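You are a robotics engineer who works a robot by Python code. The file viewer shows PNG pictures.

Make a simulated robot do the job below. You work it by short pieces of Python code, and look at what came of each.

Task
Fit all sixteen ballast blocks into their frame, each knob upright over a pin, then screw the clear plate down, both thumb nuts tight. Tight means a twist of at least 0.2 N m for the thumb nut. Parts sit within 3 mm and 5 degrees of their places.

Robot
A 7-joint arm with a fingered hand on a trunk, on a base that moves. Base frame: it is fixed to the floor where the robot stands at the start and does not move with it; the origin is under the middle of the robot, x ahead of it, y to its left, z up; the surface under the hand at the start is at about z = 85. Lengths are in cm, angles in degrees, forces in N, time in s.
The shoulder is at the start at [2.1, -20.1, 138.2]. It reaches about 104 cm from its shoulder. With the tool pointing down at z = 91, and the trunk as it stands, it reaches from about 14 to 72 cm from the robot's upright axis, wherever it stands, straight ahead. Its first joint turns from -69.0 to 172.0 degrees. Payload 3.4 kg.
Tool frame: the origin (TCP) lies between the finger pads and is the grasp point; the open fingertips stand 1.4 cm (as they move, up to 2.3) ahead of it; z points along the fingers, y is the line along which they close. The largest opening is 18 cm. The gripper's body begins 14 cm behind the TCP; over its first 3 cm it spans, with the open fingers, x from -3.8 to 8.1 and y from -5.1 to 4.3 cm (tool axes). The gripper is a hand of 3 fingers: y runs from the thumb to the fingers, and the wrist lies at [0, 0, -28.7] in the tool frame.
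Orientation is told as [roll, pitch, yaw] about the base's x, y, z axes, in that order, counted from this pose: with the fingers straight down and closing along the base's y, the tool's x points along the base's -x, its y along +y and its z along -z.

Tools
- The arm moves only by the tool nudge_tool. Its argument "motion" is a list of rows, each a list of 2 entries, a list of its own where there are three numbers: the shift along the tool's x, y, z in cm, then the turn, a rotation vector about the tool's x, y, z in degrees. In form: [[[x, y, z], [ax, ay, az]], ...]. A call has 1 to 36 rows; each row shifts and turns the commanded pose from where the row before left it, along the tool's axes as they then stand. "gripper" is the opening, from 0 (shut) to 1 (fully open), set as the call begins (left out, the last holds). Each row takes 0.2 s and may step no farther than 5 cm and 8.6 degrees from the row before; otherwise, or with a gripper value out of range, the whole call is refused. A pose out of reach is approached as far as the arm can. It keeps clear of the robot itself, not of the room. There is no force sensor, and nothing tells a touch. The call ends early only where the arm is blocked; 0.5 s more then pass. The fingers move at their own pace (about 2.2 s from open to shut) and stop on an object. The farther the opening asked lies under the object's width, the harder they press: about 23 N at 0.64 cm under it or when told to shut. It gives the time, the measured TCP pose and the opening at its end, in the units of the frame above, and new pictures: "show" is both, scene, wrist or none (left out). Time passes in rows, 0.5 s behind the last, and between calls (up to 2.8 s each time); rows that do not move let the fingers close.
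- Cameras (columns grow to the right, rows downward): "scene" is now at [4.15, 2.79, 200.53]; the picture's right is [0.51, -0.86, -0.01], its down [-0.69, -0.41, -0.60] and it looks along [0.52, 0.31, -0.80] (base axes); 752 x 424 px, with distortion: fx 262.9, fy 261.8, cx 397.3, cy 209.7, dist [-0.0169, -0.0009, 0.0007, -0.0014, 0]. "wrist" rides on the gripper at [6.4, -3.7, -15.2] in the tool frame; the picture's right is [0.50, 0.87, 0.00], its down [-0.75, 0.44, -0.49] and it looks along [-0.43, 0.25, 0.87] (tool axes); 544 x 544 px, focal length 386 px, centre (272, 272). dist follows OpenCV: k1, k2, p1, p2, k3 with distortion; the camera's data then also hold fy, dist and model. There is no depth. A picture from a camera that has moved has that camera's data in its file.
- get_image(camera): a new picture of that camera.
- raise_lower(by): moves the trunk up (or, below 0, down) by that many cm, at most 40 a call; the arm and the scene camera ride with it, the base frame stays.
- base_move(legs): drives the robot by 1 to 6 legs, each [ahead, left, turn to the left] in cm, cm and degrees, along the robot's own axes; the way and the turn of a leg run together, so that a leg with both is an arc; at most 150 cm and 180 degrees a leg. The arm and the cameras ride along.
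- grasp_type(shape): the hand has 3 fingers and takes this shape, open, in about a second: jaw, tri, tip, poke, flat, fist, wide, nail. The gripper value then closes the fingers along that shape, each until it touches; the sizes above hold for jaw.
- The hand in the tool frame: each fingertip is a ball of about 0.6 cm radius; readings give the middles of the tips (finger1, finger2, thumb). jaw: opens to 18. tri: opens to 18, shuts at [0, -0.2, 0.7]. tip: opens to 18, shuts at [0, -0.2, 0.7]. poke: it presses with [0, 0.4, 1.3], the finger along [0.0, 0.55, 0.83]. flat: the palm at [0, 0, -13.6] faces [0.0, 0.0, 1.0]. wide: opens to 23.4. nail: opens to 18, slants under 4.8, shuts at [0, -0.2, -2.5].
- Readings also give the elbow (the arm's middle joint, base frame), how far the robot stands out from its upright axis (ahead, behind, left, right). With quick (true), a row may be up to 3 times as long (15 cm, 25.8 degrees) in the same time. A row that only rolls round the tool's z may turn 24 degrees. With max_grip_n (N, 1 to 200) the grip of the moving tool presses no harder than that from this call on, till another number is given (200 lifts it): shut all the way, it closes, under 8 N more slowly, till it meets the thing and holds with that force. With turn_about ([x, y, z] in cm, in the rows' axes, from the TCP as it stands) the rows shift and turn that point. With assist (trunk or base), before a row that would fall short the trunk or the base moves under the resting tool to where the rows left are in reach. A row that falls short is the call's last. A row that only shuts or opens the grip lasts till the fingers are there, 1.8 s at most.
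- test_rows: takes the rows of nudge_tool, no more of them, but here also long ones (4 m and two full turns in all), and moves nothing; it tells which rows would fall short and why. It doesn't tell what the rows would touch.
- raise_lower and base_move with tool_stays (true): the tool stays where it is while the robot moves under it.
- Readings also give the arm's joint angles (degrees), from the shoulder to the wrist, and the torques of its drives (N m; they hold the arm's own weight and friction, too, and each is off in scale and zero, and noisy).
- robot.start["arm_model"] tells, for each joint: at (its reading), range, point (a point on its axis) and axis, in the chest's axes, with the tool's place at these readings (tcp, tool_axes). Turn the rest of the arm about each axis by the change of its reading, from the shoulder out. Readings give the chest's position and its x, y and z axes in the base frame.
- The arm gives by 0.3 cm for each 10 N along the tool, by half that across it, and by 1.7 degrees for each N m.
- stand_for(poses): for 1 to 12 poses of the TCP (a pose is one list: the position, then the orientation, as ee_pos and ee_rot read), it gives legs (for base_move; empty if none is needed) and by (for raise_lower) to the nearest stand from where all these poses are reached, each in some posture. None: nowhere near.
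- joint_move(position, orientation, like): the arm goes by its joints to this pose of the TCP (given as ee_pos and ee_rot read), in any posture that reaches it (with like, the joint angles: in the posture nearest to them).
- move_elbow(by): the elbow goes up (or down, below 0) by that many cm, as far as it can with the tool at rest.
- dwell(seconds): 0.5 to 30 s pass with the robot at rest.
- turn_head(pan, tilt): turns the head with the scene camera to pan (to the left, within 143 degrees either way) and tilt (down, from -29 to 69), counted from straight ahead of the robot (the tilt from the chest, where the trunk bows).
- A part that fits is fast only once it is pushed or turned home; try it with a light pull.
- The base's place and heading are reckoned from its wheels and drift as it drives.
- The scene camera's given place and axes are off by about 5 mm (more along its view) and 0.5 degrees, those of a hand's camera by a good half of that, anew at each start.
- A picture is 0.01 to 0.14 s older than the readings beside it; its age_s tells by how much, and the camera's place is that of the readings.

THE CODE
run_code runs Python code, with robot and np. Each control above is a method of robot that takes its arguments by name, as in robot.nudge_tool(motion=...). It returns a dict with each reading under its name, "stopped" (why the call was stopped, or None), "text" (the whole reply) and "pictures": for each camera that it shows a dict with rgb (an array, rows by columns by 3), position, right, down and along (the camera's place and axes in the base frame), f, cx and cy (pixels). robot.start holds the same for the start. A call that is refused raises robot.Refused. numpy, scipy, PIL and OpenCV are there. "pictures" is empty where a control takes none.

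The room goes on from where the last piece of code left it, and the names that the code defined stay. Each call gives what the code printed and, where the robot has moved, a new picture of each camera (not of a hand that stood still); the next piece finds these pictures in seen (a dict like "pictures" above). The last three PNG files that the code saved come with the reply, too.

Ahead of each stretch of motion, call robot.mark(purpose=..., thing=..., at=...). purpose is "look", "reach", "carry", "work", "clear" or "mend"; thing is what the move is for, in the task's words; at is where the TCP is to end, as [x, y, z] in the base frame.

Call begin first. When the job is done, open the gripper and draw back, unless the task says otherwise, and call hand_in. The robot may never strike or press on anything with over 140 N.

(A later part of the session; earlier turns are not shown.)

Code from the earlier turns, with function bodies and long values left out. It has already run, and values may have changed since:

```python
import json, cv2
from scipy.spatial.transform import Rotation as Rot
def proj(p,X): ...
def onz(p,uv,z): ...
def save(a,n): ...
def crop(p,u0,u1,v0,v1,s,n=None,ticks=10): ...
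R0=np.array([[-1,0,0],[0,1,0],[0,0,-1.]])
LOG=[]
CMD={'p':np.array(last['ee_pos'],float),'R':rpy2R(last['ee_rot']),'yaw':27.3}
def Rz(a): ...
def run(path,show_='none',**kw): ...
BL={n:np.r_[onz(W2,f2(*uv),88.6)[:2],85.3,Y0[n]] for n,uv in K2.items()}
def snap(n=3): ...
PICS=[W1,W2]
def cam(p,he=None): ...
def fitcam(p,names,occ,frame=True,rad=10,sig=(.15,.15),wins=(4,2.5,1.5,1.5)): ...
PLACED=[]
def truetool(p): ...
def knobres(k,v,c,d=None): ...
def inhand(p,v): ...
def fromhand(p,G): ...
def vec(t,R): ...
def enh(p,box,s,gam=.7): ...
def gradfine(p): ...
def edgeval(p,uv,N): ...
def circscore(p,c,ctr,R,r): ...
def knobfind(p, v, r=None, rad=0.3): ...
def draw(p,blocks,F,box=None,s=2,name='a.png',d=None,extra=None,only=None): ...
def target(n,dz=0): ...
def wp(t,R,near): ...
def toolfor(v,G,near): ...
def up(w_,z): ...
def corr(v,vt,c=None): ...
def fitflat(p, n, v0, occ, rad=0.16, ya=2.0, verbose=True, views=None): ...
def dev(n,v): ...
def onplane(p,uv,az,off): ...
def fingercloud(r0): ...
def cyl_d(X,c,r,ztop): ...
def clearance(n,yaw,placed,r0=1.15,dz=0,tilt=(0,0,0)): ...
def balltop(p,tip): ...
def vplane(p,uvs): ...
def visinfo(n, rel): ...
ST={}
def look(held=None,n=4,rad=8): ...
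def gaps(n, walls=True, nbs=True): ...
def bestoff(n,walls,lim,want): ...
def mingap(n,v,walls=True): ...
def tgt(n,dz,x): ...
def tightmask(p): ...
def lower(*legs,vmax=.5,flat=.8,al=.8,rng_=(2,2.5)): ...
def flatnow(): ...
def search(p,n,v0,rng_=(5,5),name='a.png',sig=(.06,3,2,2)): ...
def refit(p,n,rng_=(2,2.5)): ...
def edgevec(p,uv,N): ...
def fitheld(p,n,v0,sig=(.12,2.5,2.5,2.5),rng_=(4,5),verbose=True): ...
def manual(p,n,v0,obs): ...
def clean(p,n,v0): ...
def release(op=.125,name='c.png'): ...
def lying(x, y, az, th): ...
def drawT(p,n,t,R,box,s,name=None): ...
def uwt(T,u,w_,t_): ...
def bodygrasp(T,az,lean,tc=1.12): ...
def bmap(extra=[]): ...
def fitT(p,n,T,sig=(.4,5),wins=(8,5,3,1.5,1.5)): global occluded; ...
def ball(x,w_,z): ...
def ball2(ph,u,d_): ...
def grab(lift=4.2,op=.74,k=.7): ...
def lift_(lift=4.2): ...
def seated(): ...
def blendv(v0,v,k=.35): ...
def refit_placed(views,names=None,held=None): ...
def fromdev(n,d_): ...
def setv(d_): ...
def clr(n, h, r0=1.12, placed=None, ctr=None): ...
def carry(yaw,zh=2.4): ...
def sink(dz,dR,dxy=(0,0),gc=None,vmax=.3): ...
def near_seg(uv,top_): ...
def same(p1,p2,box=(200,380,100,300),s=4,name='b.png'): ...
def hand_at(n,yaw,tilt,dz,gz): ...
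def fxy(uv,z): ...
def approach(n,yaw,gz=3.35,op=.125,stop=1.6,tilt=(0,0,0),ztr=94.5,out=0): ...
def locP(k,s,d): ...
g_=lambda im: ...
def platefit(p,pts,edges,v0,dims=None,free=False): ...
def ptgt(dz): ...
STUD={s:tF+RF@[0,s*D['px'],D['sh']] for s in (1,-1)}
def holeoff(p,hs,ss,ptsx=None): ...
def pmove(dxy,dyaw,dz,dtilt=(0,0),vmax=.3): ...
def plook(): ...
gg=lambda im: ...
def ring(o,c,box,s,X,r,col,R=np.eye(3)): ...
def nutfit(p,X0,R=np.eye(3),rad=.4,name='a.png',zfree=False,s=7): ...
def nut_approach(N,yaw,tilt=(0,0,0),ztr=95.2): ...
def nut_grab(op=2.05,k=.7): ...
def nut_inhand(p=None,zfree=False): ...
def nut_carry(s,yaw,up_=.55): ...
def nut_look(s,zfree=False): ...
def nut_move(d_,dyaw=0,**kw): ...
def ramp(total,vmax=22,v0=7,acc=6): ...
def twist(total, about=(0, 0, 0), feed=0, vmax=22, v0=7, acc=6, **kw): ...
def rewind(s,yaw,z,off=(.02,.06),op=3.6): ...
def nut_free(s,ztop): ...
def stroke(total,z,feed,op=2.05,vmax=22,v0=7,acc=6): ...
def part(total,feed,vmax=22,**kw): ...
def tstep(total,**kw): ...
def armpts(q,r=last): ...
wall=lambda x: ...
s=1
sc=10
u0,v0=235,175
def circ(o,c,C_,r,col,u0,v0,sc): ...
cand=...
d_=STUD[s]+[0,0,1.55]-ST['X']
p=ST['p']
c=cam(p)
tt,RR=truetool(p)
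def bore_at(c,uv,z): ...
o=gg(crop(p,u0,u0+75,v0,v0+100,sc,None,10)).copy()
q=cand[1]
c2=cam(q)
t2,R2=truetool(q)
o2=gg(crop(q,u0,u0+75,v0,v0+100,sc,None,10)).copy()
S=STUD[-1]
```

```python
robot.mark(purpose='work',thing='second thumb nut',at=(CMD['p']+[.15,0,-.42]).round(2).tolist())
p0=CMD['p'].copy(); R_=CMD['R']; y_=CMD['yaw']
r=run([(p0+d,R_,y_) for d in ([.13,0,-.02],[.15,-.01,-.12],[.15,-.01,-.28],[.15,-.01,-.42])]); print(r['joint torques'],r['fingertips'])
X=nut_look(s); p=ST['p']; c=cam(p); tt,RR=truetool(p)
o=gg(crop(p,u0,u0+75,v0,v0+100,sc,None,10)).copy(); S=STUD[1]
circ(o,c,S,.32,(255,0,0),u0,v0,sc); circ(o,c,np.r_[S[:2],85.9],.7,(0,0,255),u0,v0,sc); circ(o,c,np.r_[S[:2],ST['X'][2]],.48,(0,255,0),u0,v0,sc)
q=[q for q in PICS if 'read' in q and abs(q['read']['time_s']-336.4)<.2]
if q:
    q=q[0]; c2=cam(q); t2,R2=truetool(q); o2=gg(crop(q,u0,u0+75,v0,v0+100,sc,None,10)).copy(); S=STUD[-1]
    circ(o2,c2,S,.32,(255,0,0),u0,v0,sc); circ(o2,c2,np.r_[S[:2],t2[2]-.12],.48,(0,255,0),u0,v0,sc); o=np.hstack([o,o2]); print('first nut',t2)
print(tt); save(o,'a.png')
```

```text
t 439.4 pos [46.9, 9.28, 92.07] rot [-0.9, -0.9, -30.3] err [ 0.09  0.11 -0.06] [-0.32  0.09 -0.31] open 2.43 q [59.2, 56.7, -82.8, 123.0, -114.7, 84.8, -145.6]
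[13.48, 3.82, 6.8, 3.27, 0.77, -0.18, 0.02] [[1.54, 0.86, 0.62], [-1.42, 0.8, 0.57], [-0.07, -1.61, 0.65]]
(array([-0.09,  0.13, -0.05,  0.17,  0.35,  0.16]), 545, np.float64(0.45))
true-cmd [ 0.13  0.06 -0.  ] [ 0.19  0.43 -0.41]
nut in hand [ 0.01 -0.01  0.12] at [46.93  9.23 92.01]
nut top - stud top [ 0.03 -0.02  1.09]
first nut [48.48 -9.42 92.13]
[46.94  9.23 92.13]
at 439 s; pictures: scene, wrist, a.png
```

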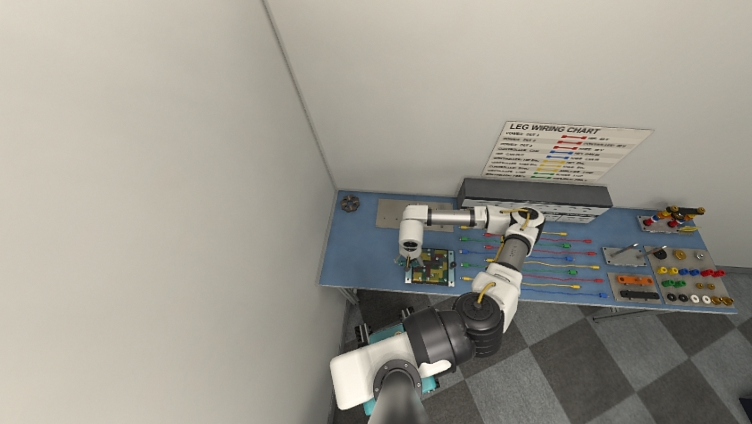

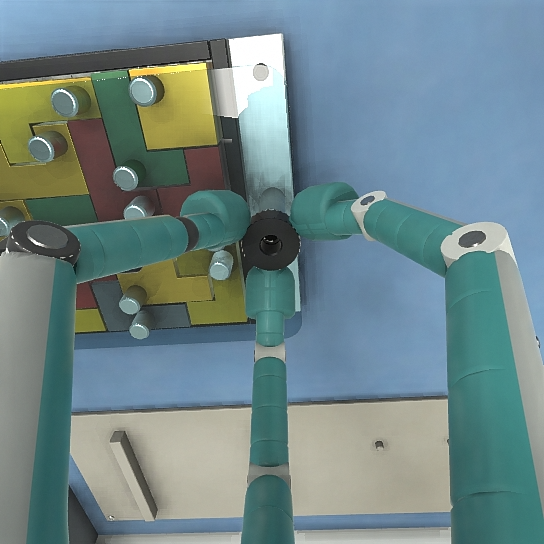

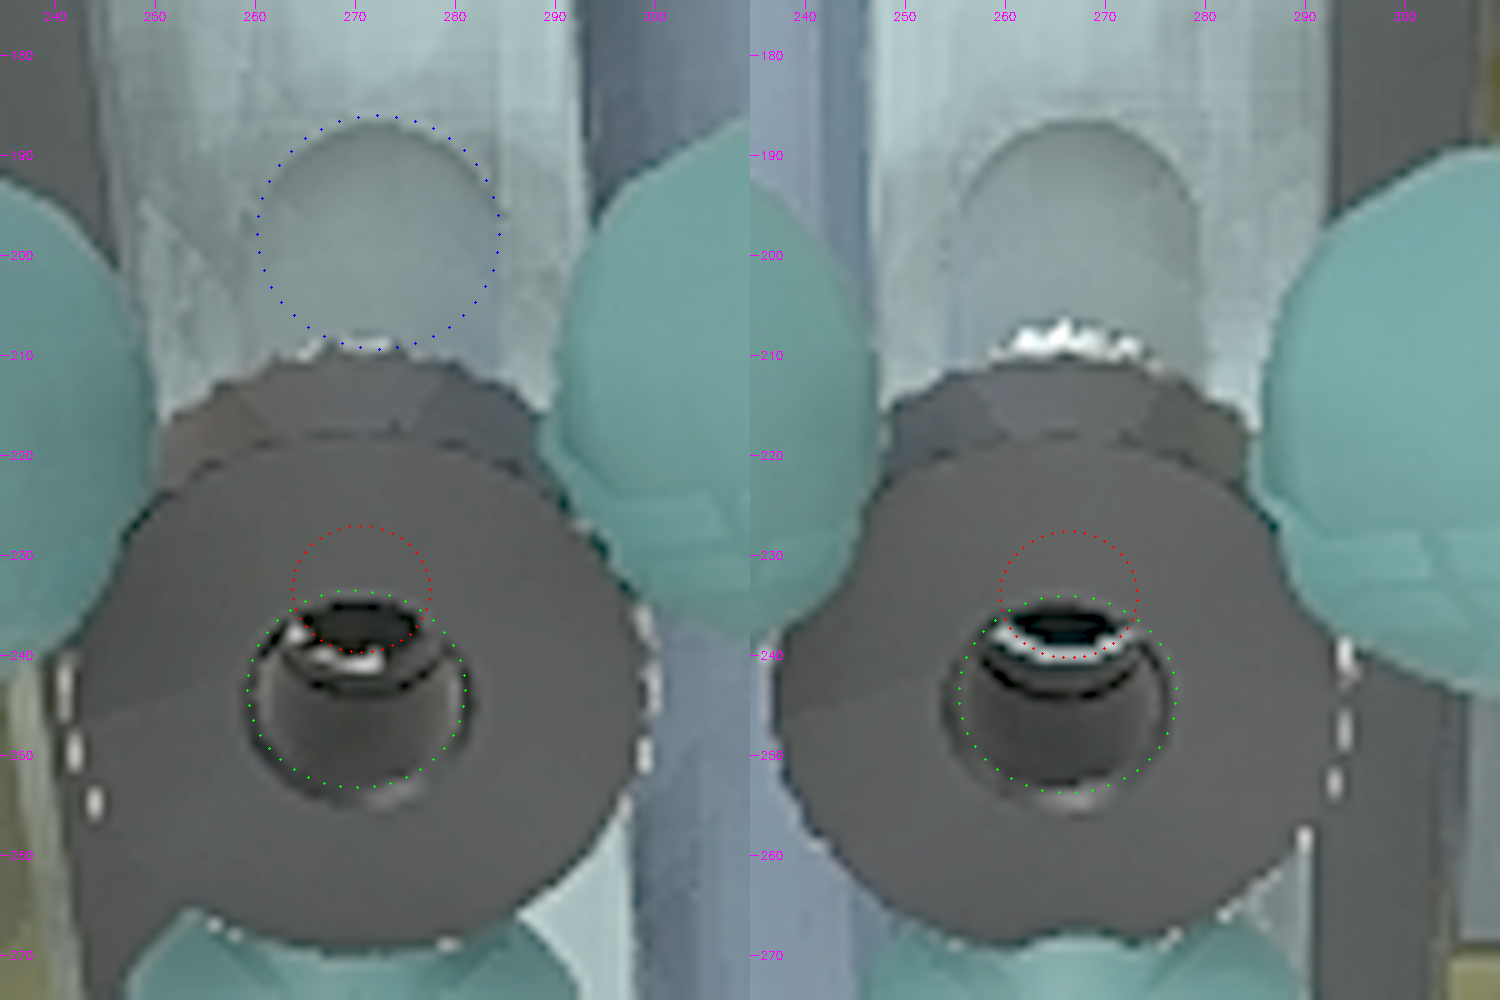

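```python
robot.mark(purpose='work',thing='second thumb nut',at=[46.8,9.19,91.85])
p0=CMD['p'].copy(); y0=CMD['yaw']; t0=Rot.from_matrix(CMD['R']@(Rz(y0)@R0).T).as_rotvec(degrees=True)
a=np.cumsum(ramp(310,18,4,3)); path=[]
for i,x in enumerate(a):
    f=min(1,(i+1)/3); R=Rot.from_rotvec(Rz(-x)@t0*(1-min(1,(i+1)/6)),degrees=True).as_matrix()@Rz(y0-x)@R0
    path.append((p0+np.array([-.01,.02,-.17])*f-[0,0,.11*x/310],R,y0-x))
r=run(path,quick=True); print(r['fingertips'],r['joint torques'],r["joints allow a turn about the tool's z of"])
X=nut_look(s); save(gg(crop(ST['p'],215,325,190,295,8,None,10)),'a.png')
```

```text
t 444.3 pos [46.9, 9.27, 91.67] rot [-0.2, 0.1, 20.0] err [ 0.1   0.08 -0.18] [-0.22  0.03  0.  ] open 2.36 q [24.2, 48.9, -40.5, 124.3, -126.2, 103.3, 150.3]
[[1.54, 0.86, 0.62], [-1.42, 0.8, 0.57], [0.0, -1.67, 0.72]] [10.76, 6.6, 4.88, 5.58, 1.44, 0.2, 0.0] [30.0, -340.0]
(array([-0.14, -0.16, -0.17, -0.64,  0.57,  0.28]), 428, np.float64(0.4))
true-cmd [ 0.12  0.05 -0.05] [ 0.75  0.29 -0.06]
nut in hand [ 0.01 -0.01  0.12] at [46.91  9.23 91.69]
nut top - stud top [ 0.01 -0.02  0.76]
at 444 s; pictures: scene, wrist, a.png
```

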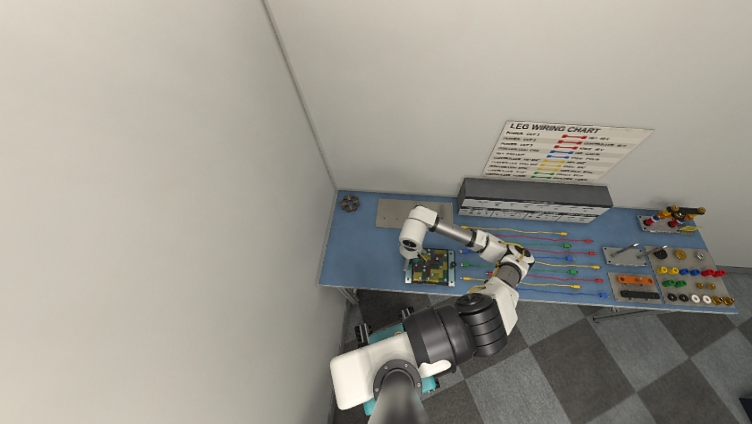

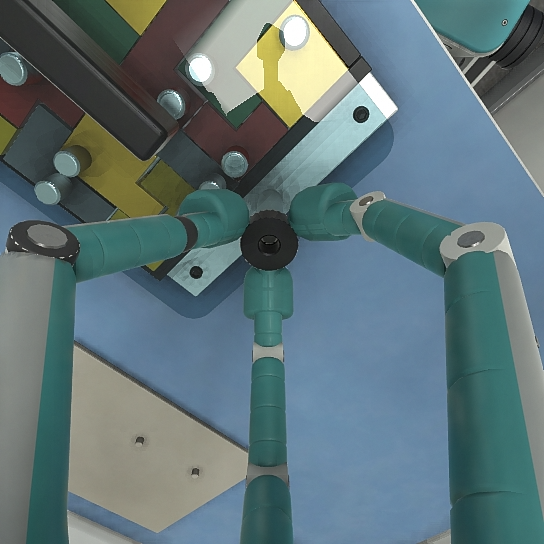

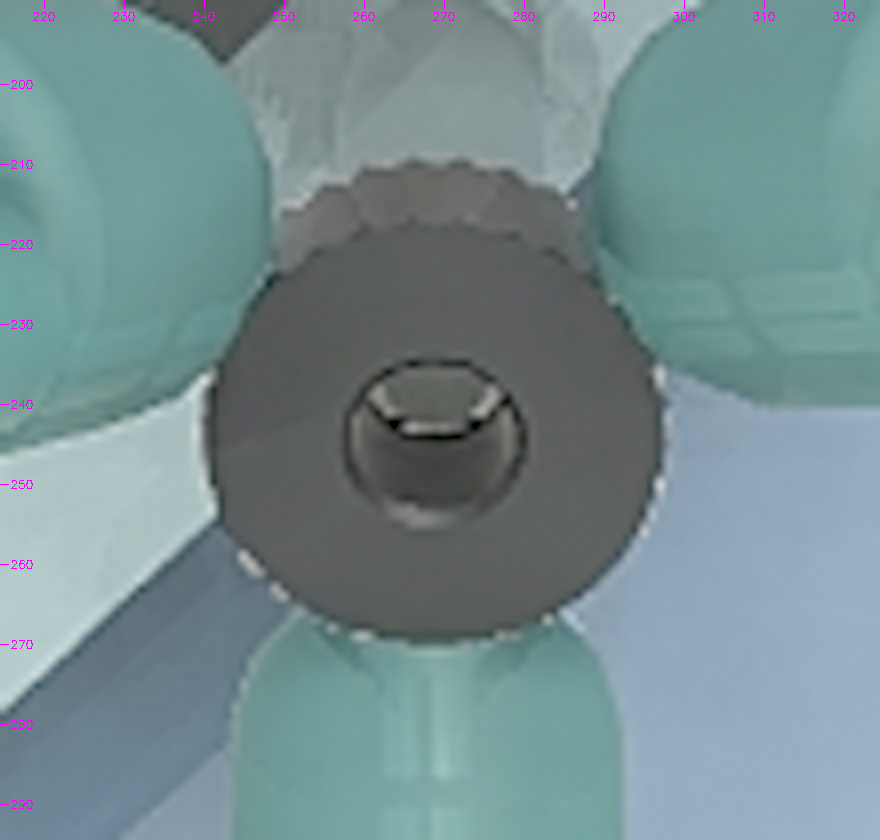

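```python
OFF=(.11,.055)
robot.mark(purpose='work',thing='second thumb nut',at=[46.79,9.2,91.7])
rewind(s,345,91.82,off=OFF)
Y=nut_free(s,91.7)
```

```text
t 448.9 pos [46.79, 9.29, 91.63] rot [0.1, 0.0, -15.2] err [-0.    0.1  -0.19] [ 0.1  -0.03 -0.2 ] open 3.42 q [60.0, 57.6, -84.1, 123.2, -114.5, 82.6, -161.0]
(array([-0.25,  0.04, -0.1 ,  0.04,  0.53,  0.35]), 662, np.float64(0.36))
true-cmd [0.13 0.13 0.03]
nut top over stud top 0.878 side [ 0.02 -0.08] in hand [-0.04 -0.15  0.04]
at 449 s; pictures: scene, wrist, a.png
```

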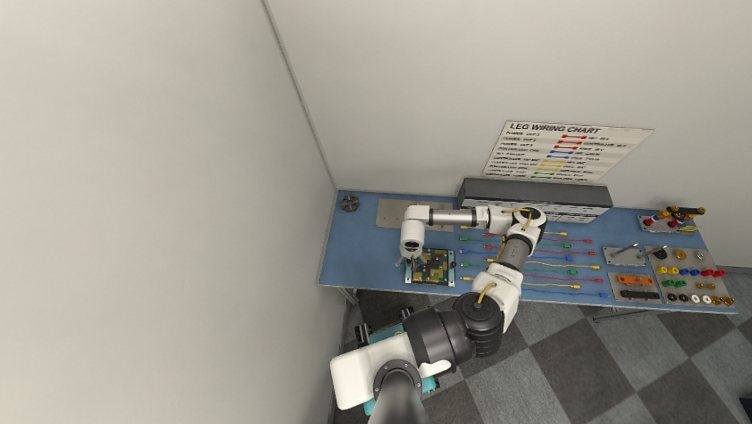

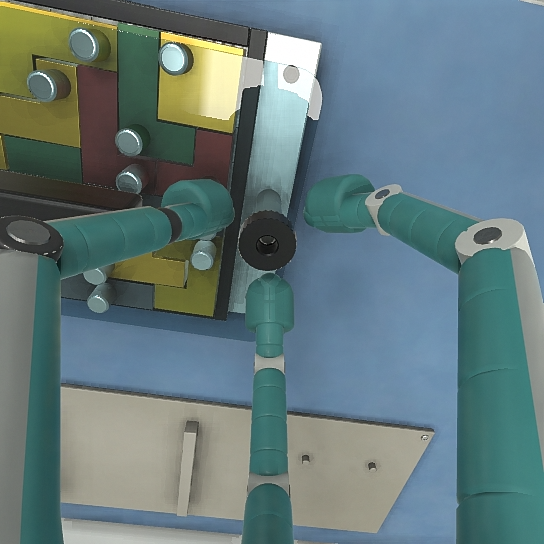

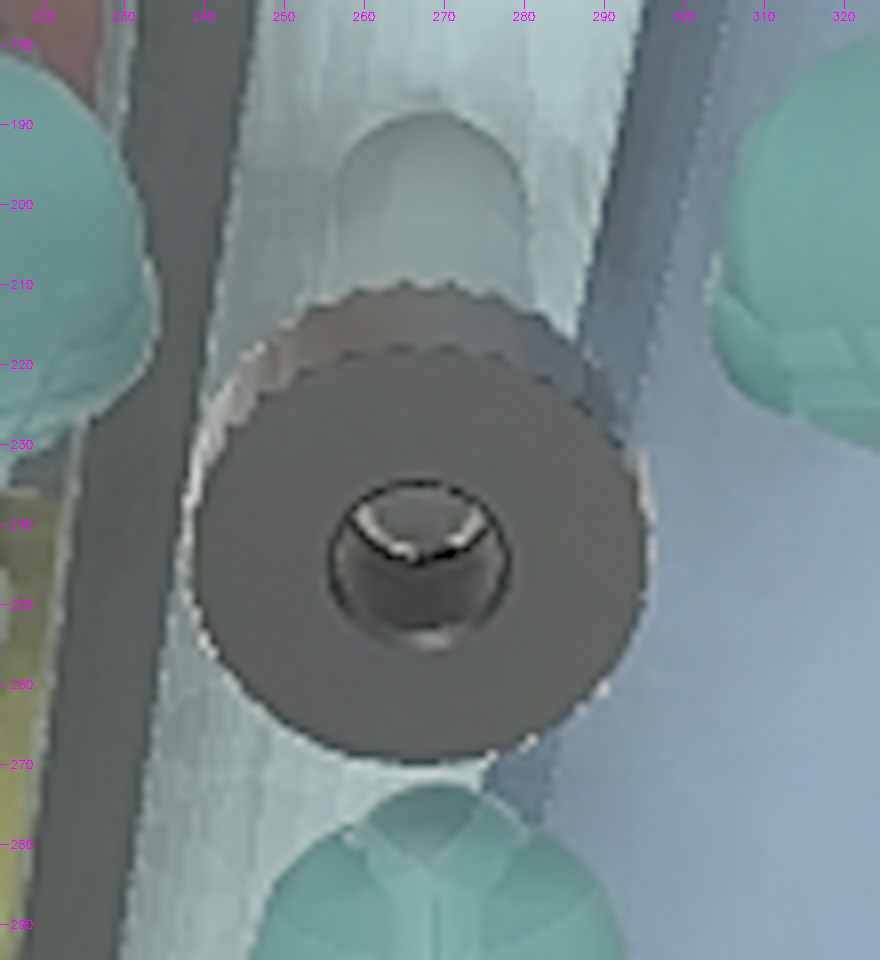

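```python
def borecrop(q,sidx,ztop):
    X=nutfit(q,np.r_[STUD[sidx][:2],ztop],rad=.3,name=None); uv=proj(cam(q),X); 
    M=np.float32([[10,0,-(uv[0]-15)*10+4.5],[0,10,-(uv[1]-15)*10+4.5]])
    o=gg(cv2.warpAffine(q['rgb'],M,(300,300),flags=cv2.INTER_CUBIC)).copy()
    for v in range(0,300,20): cv2.line(o,(0,v),(12 if v%100 else 25,v),(255,0,255),1)
    cv2.putText(o,'%.0f'%q['read']['time_s'],(240,20),0,.6,(255,255,0),1); return o
A_p=[q for q in PICS if 'read' in q and 345<q['read']['time_s']<424 and q['read']['opening']>3 and 'dv' in q]
print([(q['read']['time_s'],q['cmd']['p'][2]) for q in A_p])
ims=[borecrop(q,-1,z) for q,z in zip(A_p,[91.8,91.7,91.6,91.5,91.4,91.35,91.35,91.35])]
ims.append(borecrop(ST['p'],1,91.7))
while len(ims)%4: ims.append(np.zeros_like(ims[0]))
save(np.vstack([np.hstack(ims[i:i+4]) for i in range(0,len(ims),4)]),'a.png')
```

```text
[(346.4, np.float64(92.1)), (395.8, np.float64(91.42)), (406.0, np.float64(92.52))]
at 449 s; pictures: a.png
```

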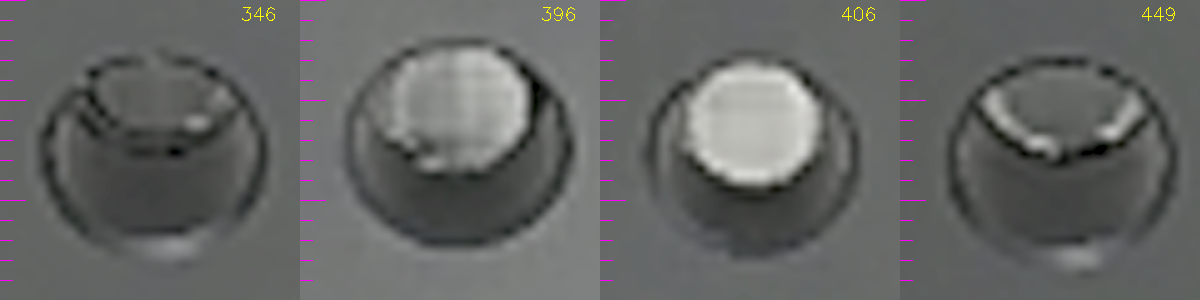

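```python
OFF=(.12,.08); robot.mark(purpose='work',thing='second thumb nut',at=[46.78,9.17,91.6])
BP=[]
for i in range(2):
    r=stroke(330,CMD['p'][2],feed=.115)
    rewind(s,345,CMD['p'][2],off=OFF)
    Y=nut_free(s,CMD['p'][2]-.1); BP.append(borecrop(ST['p'],1,CMD['p'][2]-.1))
save(np.hstack([ims[0],ims[3]]+BP+[ims[1]]),'b.png')
```

```text
t 453.8 pos [46.8, 9.28, 91.49] rot [0.3, 0.2, 14.6] err [ 0.01  0.09 -0.22] [ 0.24  0.27 -0.4 ] open 2.26 q [23.5, 48.9, -40.0, 124.3, -126.3, 103.0, 155.3]
[[1.37, 0.76, 0.74], [-1.5, 0.82, 0.7], [0.01, -1.68, 0.69]] [9.92, 6.43, 5.51, 5.85, 1.29, -0.06, 0.08]
t 458.6 pos [46.8, 9.23, 91.5] rot [0.2, 0.1, -15.2] err [ 0.02  0.06 -0.2 ] [ 0.22  0.04 -0.2 ] open 3.66 q [60.1, 57.9, -84.5, 123.2, -114.5, 82.0, -161.2]
(array([-0.12,  0.16, -0.13,  0.13,  0.43,  0.36]), 681, np.float64(0.36))
true-cmd [ 0.11  0.04 -0.03]
nut top over stud top 0.774 side [ 0.02 -0.09] in hand [-0.04 -0.04 -0.02]
t 463.5 pos [46.72, 9.22, 91.42] rot [0.2, 0.3, 14.7] err [-0.06  0.05 -0.17] [ 0.12  0.34 -0.3 ] open 2.6 q [23.5, 49.0, -40.4, 124.0, -126.6, 102.5, 155.2]
[[1.47, 0.82, 0.58], [-1.4, 0.83, 0.61], [-0.04, -1.55, 0.61]] [10.19, 7.71, 5.77, 6.09, 1.25, 0.79, 0.06]
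t 468.1 pos [46.84, 9.09, 91.43] rot [0.1, 0.2, -15.3] err [ 0.06 -0.08 -0.16] [ 0.15  0.17 -0.3 ] open 3.54 q [60.6, 57.7, -85.4, 122.9, -114.5, 81.7, -161.0]
(array([-0.12,  0.05, -0.13,  0.06,  0.39,  0.34]), 691, np.float64(0.37))
true-cmd [ 0.09  0.09 -0.05]
nut top over stud top 0.633 side [ 0.02 -0.08] in hand [-0.07 -0.07 -0.01]
at 468 s; pictures: scene, wrist, a.png, b.png
```

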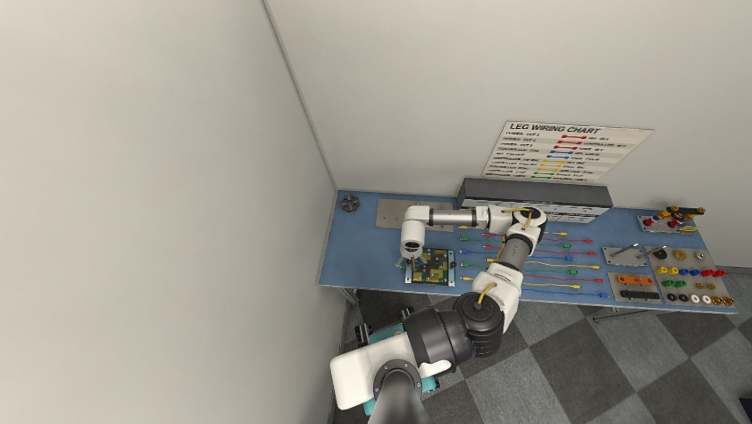

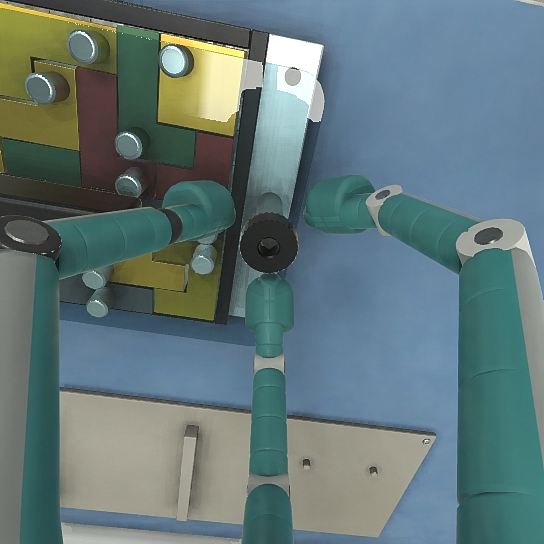

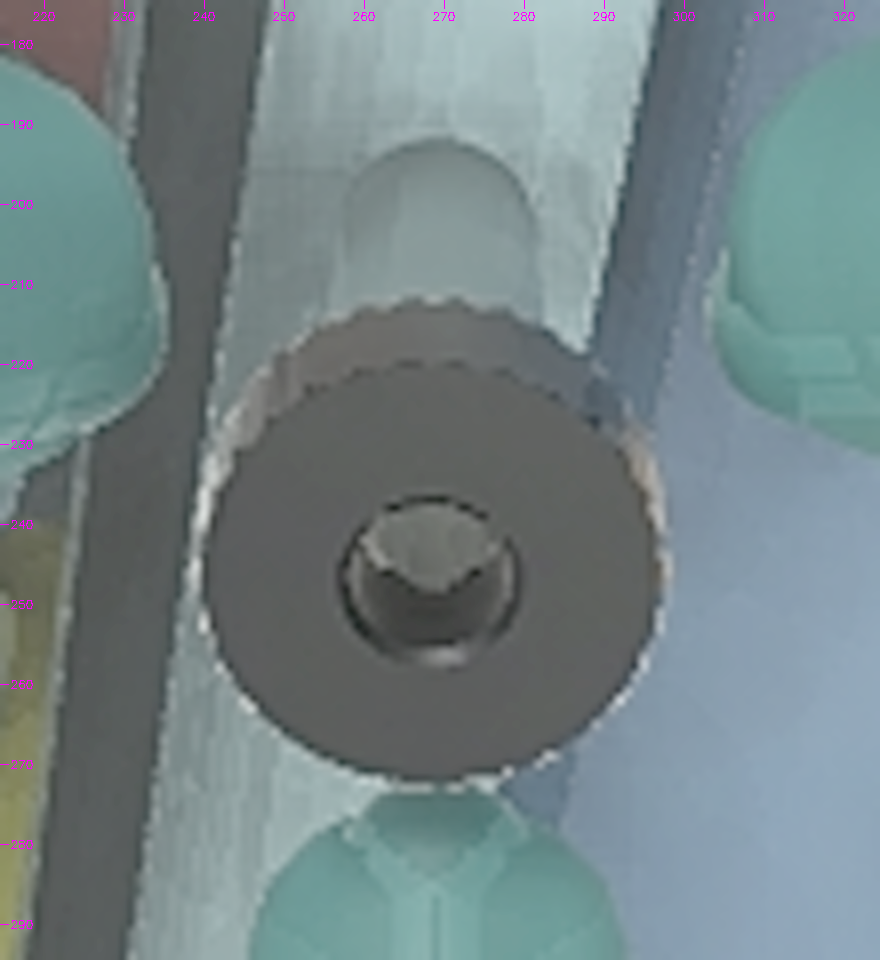

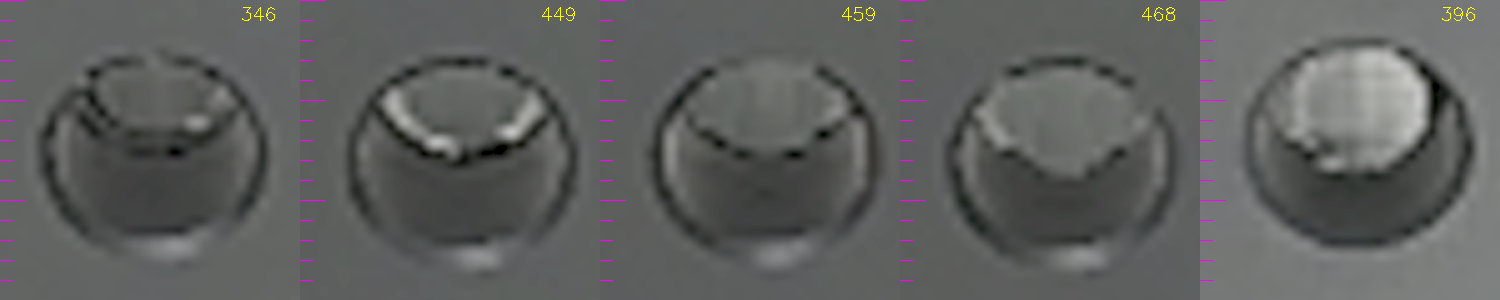

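```python
robot.mark(purpose='work',thing='second thumb nut',at=[46.78,9.17,91.49])
r=stroke(330,CMD['p'][2],feed=.1)
T=np.array(r['fingertips']); print((np.degrees(np.arctan2(T[:,1],T[:,0]))-[30,150,-90]+180)%360-180)
rewind(s,345,CMD['p'][2],off=(.11,.1))
Y=nut_free(s,CMD['p'][2]-.05); BP.append(borecrop(ST['p'],1,CMD['p'][2]-.05))
save(np.hstack([ims[3]]+BP+[ims[1]]),'b.png')
```

```text
t 473.4 pos [46.78, 9.19, 91.2] rot [0.1, 0.0, 14.6] err [-0.    0.02 -0.29] [ 0.1   0.03 -0.4 ] open 2.46 q [24.0, 49.2, -41.2, 124.2, -126.5, 102.2, 155.8]
[[1.31, 0.79, 0.65], [-1.5, 0.82, 0.56], [-0.06, -1.69, 0.63]] [11.2, 6.95, 6.18, 5.4, 0.55, -0.17, 0.04]
[ 1.09  1.34 -2.03]
t 478.2 pos [46.8, 9.2, 91.27] rot [0.0, 0.1, -15.3] err [ 0.01  0.05 -0.22] [ 0.03  0.1  -0.3 ] open 3.55 q [60.3, 57.6, -85.1, 122.7, -114.5, 81.7, -161.2]
(array([-0.12,  0.08, -0.02,  0.09,  0.34,  0.26]), 681, np.float64(0.37))
true-cmd [ 0.12  0.17 -0.09]
nut top over stud top 0.663 side [ 0.01 -0.03] in hand [-0.02 -0.1  -0.18]
at 478 s; pictures: scene, wrist, a.png, b.png
```

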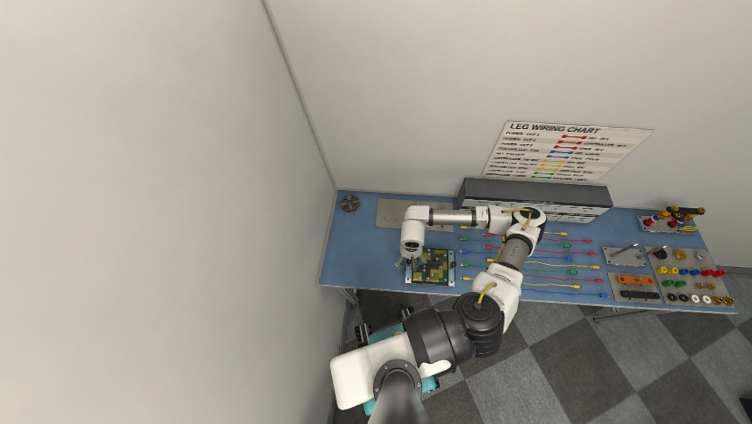

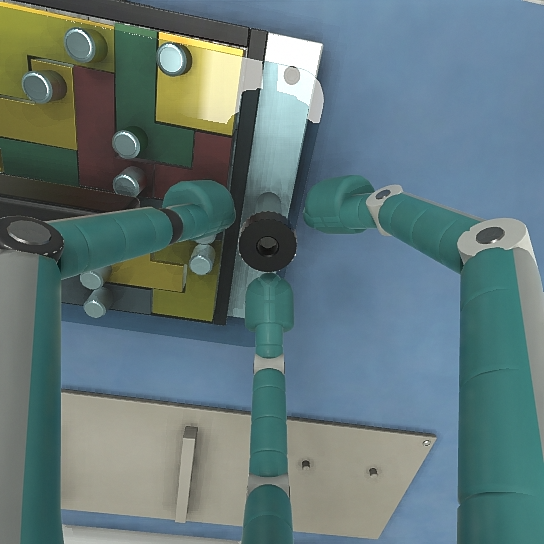

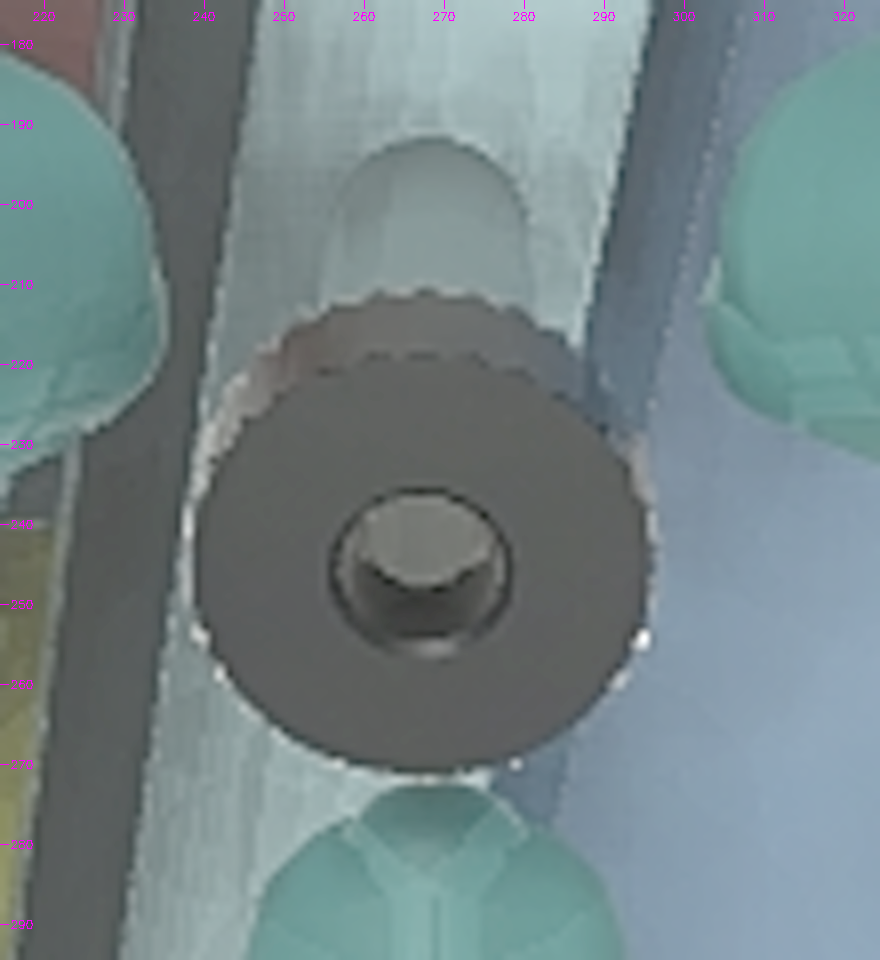

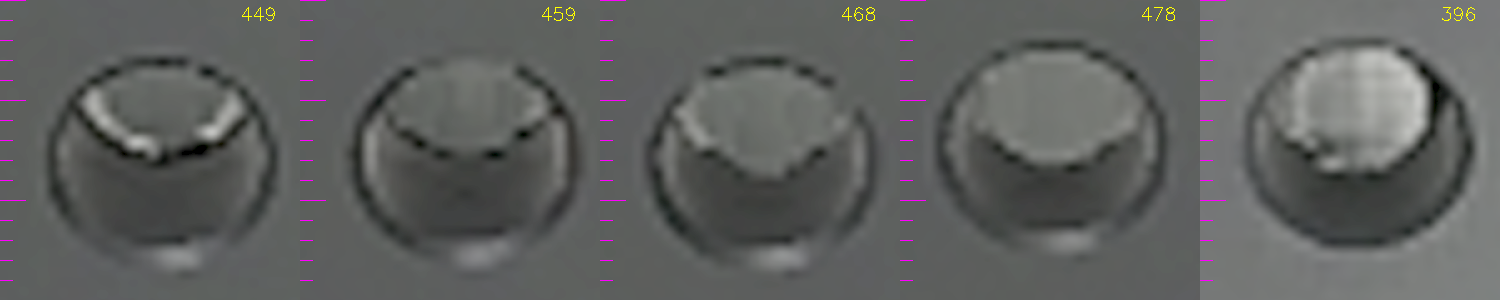

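```python
robot.mark(purpose='work',thing='second thumb nut',at=[46.79,9.15,91.44])
tq,tw=part(210,.04,gripper=2.05/18,max_grip_n=200)
while tq<.15 and abs(tw)<6 and CMD['yaw']>20:
    tq,tw=part(40,.006,vmax=14)
p=snap(4); tightmask(p); fitcam(p,PLACED,dict(BL),rad=6); print(truetool(p)[0]-CMD['p'])
save(gg(crop(p,190,350,170,320,6,None,10)),'a.png')
```

```text
t 482.0 pos [46.82, 9.19, 91.27] rot [0.1, -0.1, 134.7] err [ 0.03  0.04 -0.18] [ 0.    0.14 -0.3 ] open 2.68 q [38.9, 55.0, -60.2, 123.1, -120.6, 92.5, 42.6]
   wrist torque 0.13 tips [[1.36, 0.84, 0.58], [-1.26, 0.89, 0.55], [-0.03, -1.64, 0.5]] twist [ 1.7 -5.2 -1. ]
t 483.5 pos [46.84, 9.15, 91.27] rot [0.3, -0.1, 94.9] err [ 0.05  0.   -0.17] [ 0.07  0.31 -0.1 ] open 2.66 q [34.0, 53.8, -54.1, 123.2, -122.0, 95.2, 80.2]
   wrist torque 0.1 tips [[1.49, 0.66, 0.57], [-1.2, 1.07, 0.59], [-0.03, -1.64, 0.5]] twist [ -6.1 -11.7  -1. ]
[ 0.08  0.06 -0.22]
at 483 s; pictures: scene, wrist, a.png
```

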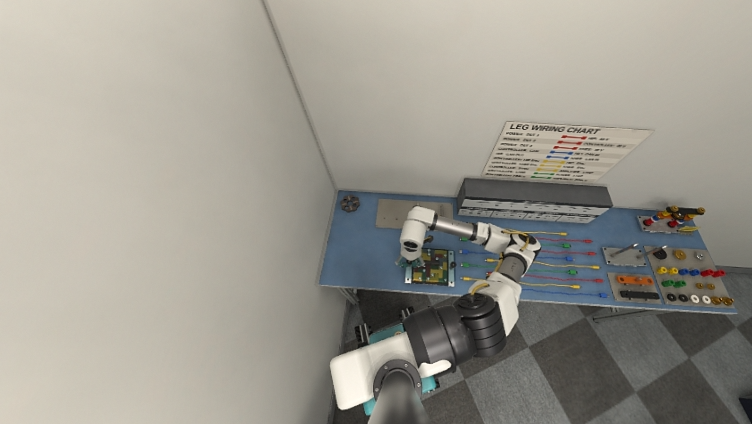

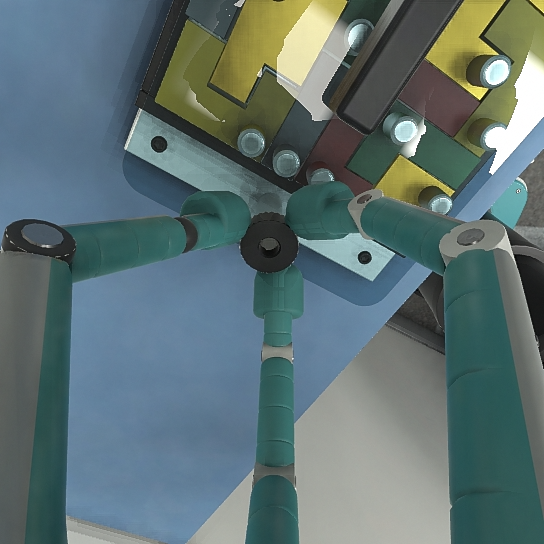

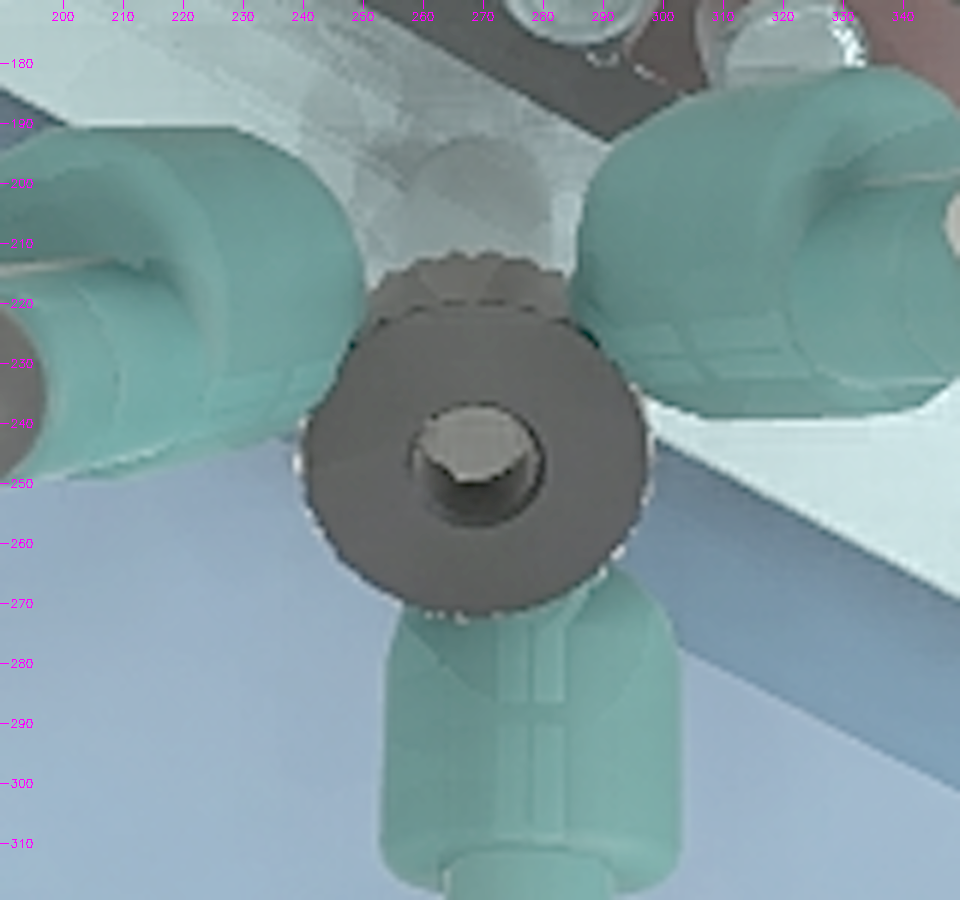

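```python
for i in range(3):
    tq,az=tstep(8)
    if np.abs(az).max()>20 or tq>.3: break
p=snap(3); save(gg(crop(p,190,350,170,320,6,None,10)),'a.png')
```

```text
yaw 87 tq [1.39, -0.28, 0.26] err [-0.06 -0.03 -0.39] 0.1 open 2.66 twist [ -9. -12.  -1.] r [1.5  1.61 1.64] z [0.61 0.59 0.5 ] 
yaw 79 tq [3.36, 0.61, 0.04] err [ 0.44 -0.06 -0.25] -0.2 open 1.84 twist [145.  95.   1.] r [1.7  1.54 1.27] z [-0.53 -0.09  0.44]
at 485 s; pictures: scene, wrist, a.png
```

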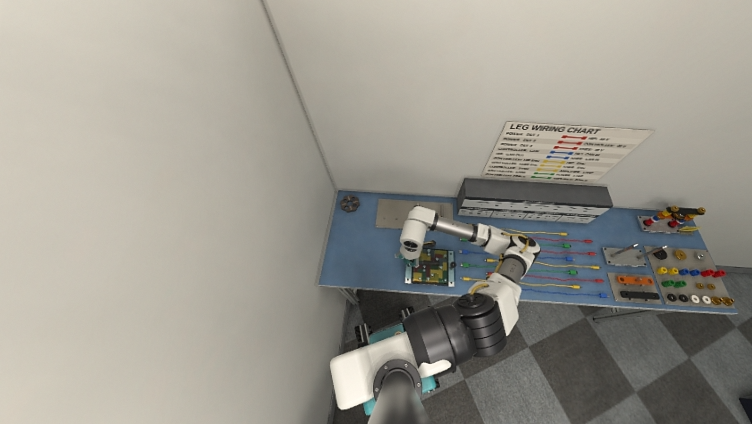

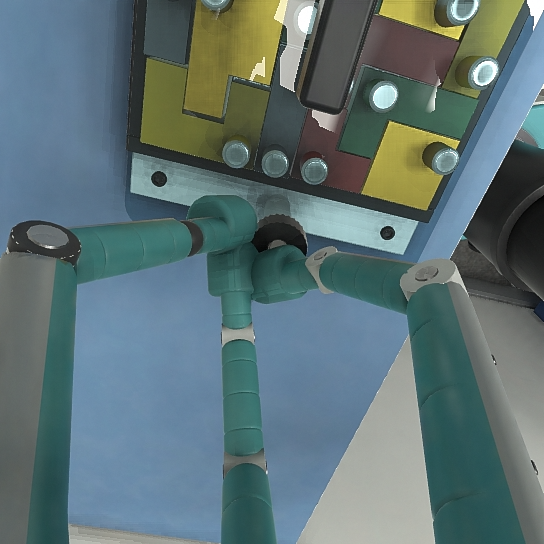

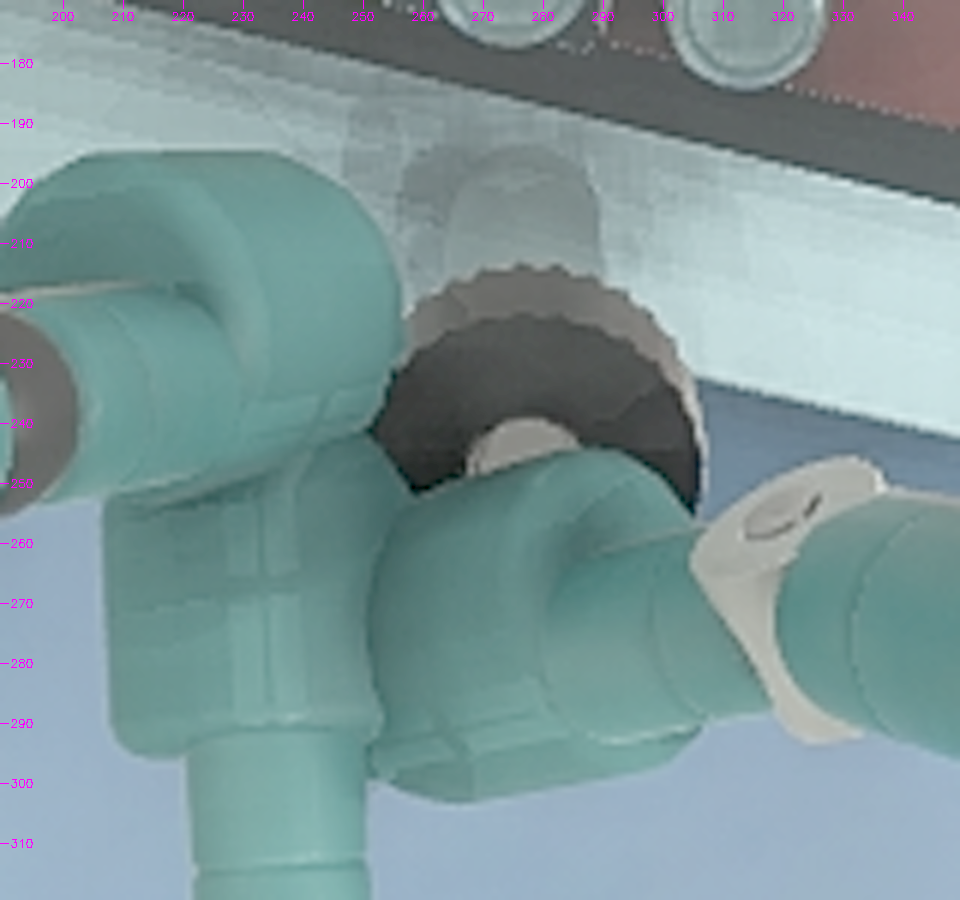

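```python
robot.mark(purpose='mend',thing='second thumb nut',at=[46.8,9.17,91.48])
p0=CMD['p'].copy(); R_=CMD['R']; y_=CMD['yaw']; p1=np.array([46.80,9.17,91.48])
path=[(p0+[0,0,z],R_,y_) for z in (.15,.5,.9,1.1)]
for f,z in zip((.17,.38,.6,.8,.94,1.),(1.1,1.0,.75,.45,.15,0)):
    yy=y_+41*f; path.append((p1+[0,0,z],Rz(yy)@R0,yy))
r=run(path,quick=True,gripper=3.7/18); print(r['fingertips'],r['joint torques'])
Y=nut_free(s,91.38); save(np.hstack(BP+[borecrop(ST['p'],1,91.38),ims[1]]),'b.png')
```

```text
t 487.7 pos [46.81, 9.17, 91.32] rot [0.3, 0.0, 119.8] err [ 0.01  0.   -0.16] [-0.15  0.26 -0.2 ] open 3.73 q [36.9, 54.3, -57.4, 123.1, -120.9, 94.2, 56.5]
[[2.16, 1.16, 0.83], [-2.21, 1.21, 0.72], [-0.02, -2.5, 0.66]] [12.86, 6.47, 6.3, 4.86, 0.75, 0.05, 0.0]
(array([ 0.15,  0.  , -0.23, -0.2 , -0.33,  0.1 ]), 456, np.float64(0.34))
true-cmd [-0.02  0.04 -0.06]
nut top over stud top 0.459 side [-0.02 -0.04] in hand [ 0.05 -0.09  0.04]
at 488 s; pictures: scene, wrist, a.png, b.png
```

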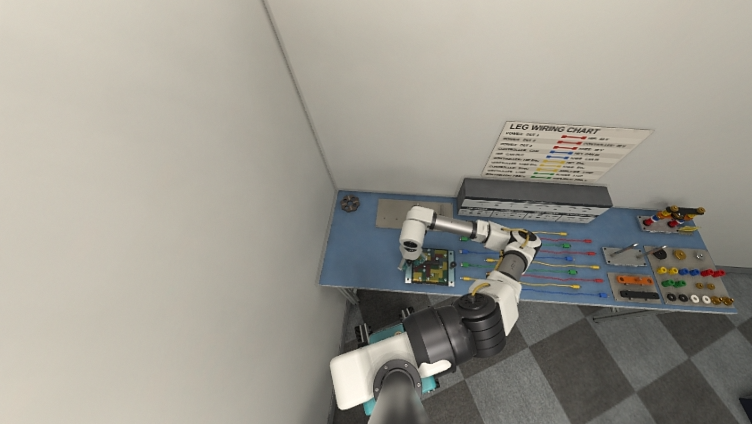

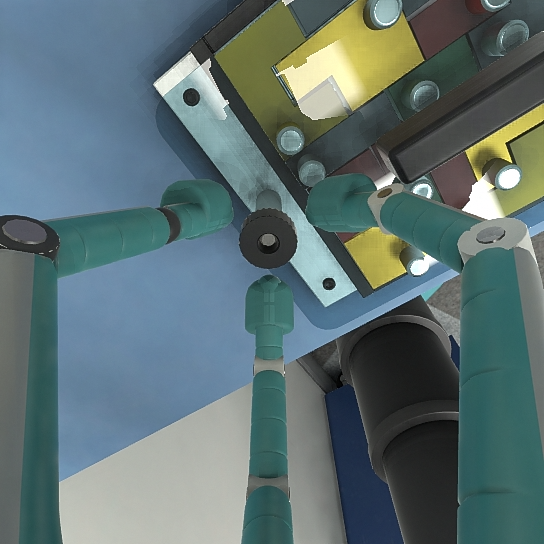

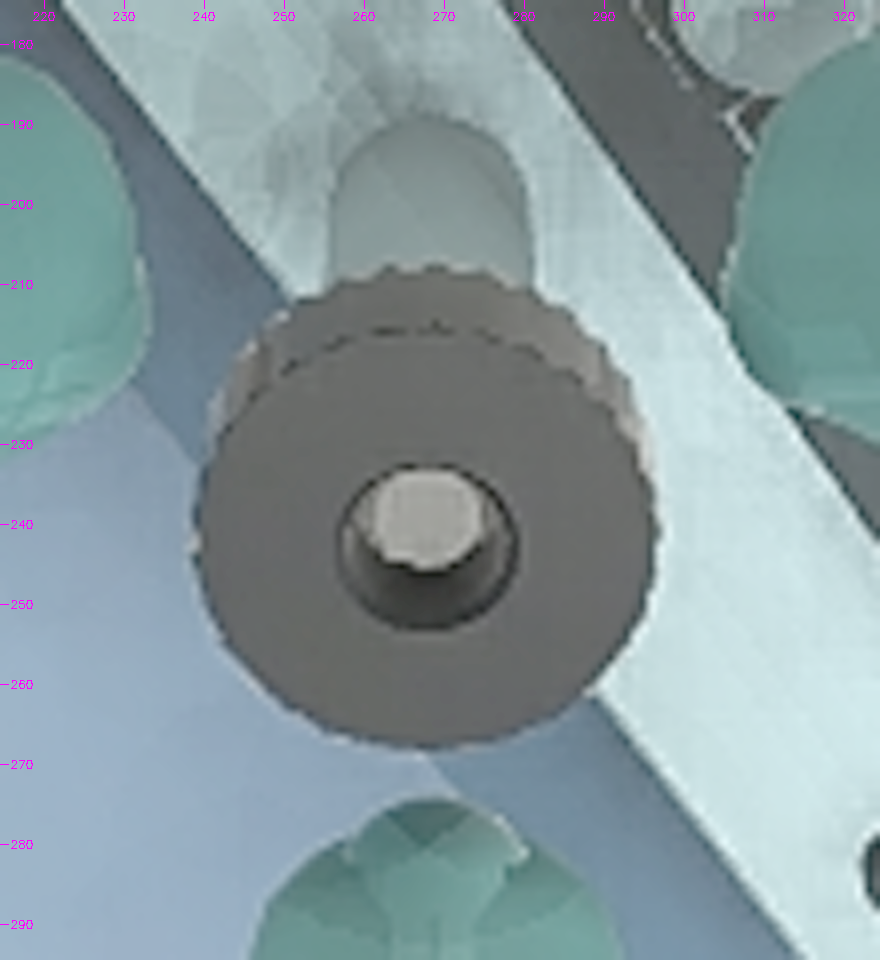

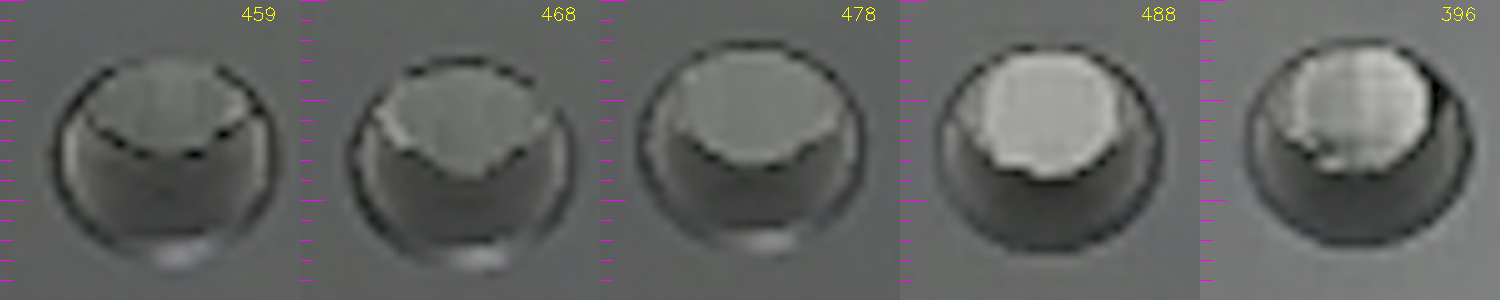

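```python
d_=CMD['R']@np.array([.05,-.08,.05]); p1=CMD['p']+d_
robot.mark(purpose='work',thing='second thumb nut',at=p1.round(2).tolist())
run([(p1,CMD['R'],CMD['yaw'])])
tstep(0,gripper=1.9/18,max_grip_n=20)
for i in range(4):
    tq,az=tstep(8)
    if np.abs(az).max()>20 or tq>=.3: break
p=snap(3); save(gg(crop(p,190,350,170,320,6,None,10)),'a.png')
```

```text
t 488.4 pos [46.76, 9.18, 91.22] rot [0.3, -0.1, 119.8] err [-0.13  0.01 -0.21] [-0.06  0.31 -0.2 ] open 3.73 q [36.8, 54.4, -57.5, 123.0, -121.0, 93.9, 56.4]
yaw 120 tq [1.04, 0.11, 0.03] err [-0.07  0.   -0.17] -0.2 open 2.53 twist [ 1. -1.  1.] r [1.65 1.62 1.75] z [0.7  0.52 0.54] 
yaw 112 tq [1.11, -0.17, 0.06] err [-0.04  0.   -0.12] 0.1 open 2.52 twist [-2. -4. -2.] r [1.55 1.59 1.59] z [0.69 0.56 0.7 ] 
yaw 104 tq [0.88, -0.55, 0.17] err [-0.03  0.06 -0.2 ] 0.3 open 2.51 twist [ -6. -11.  -2.] r [1.65 1.52 1.59] z [0.66 0.55 0.7 ] 
yaw 96 tq [1.23, -0.22, 0.28] err [ 0.04  0.04 -0.25] 0.3 open 2.48 twist [-14.   4.  -2.] r [1.71 1.54 1.49] z [0.7  0.59 0.56] 
yaw 88 tq [1.59, -0.45, 0.28] err [ 0.09 -0.1  -0.18] 0.2 open 2.44 twist [-11.   3.  -2.] r [1.57 1.74 1.49] z [0.54 0.6  0.56]
at 494 s; pictures: scene, wrist, a.png
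```

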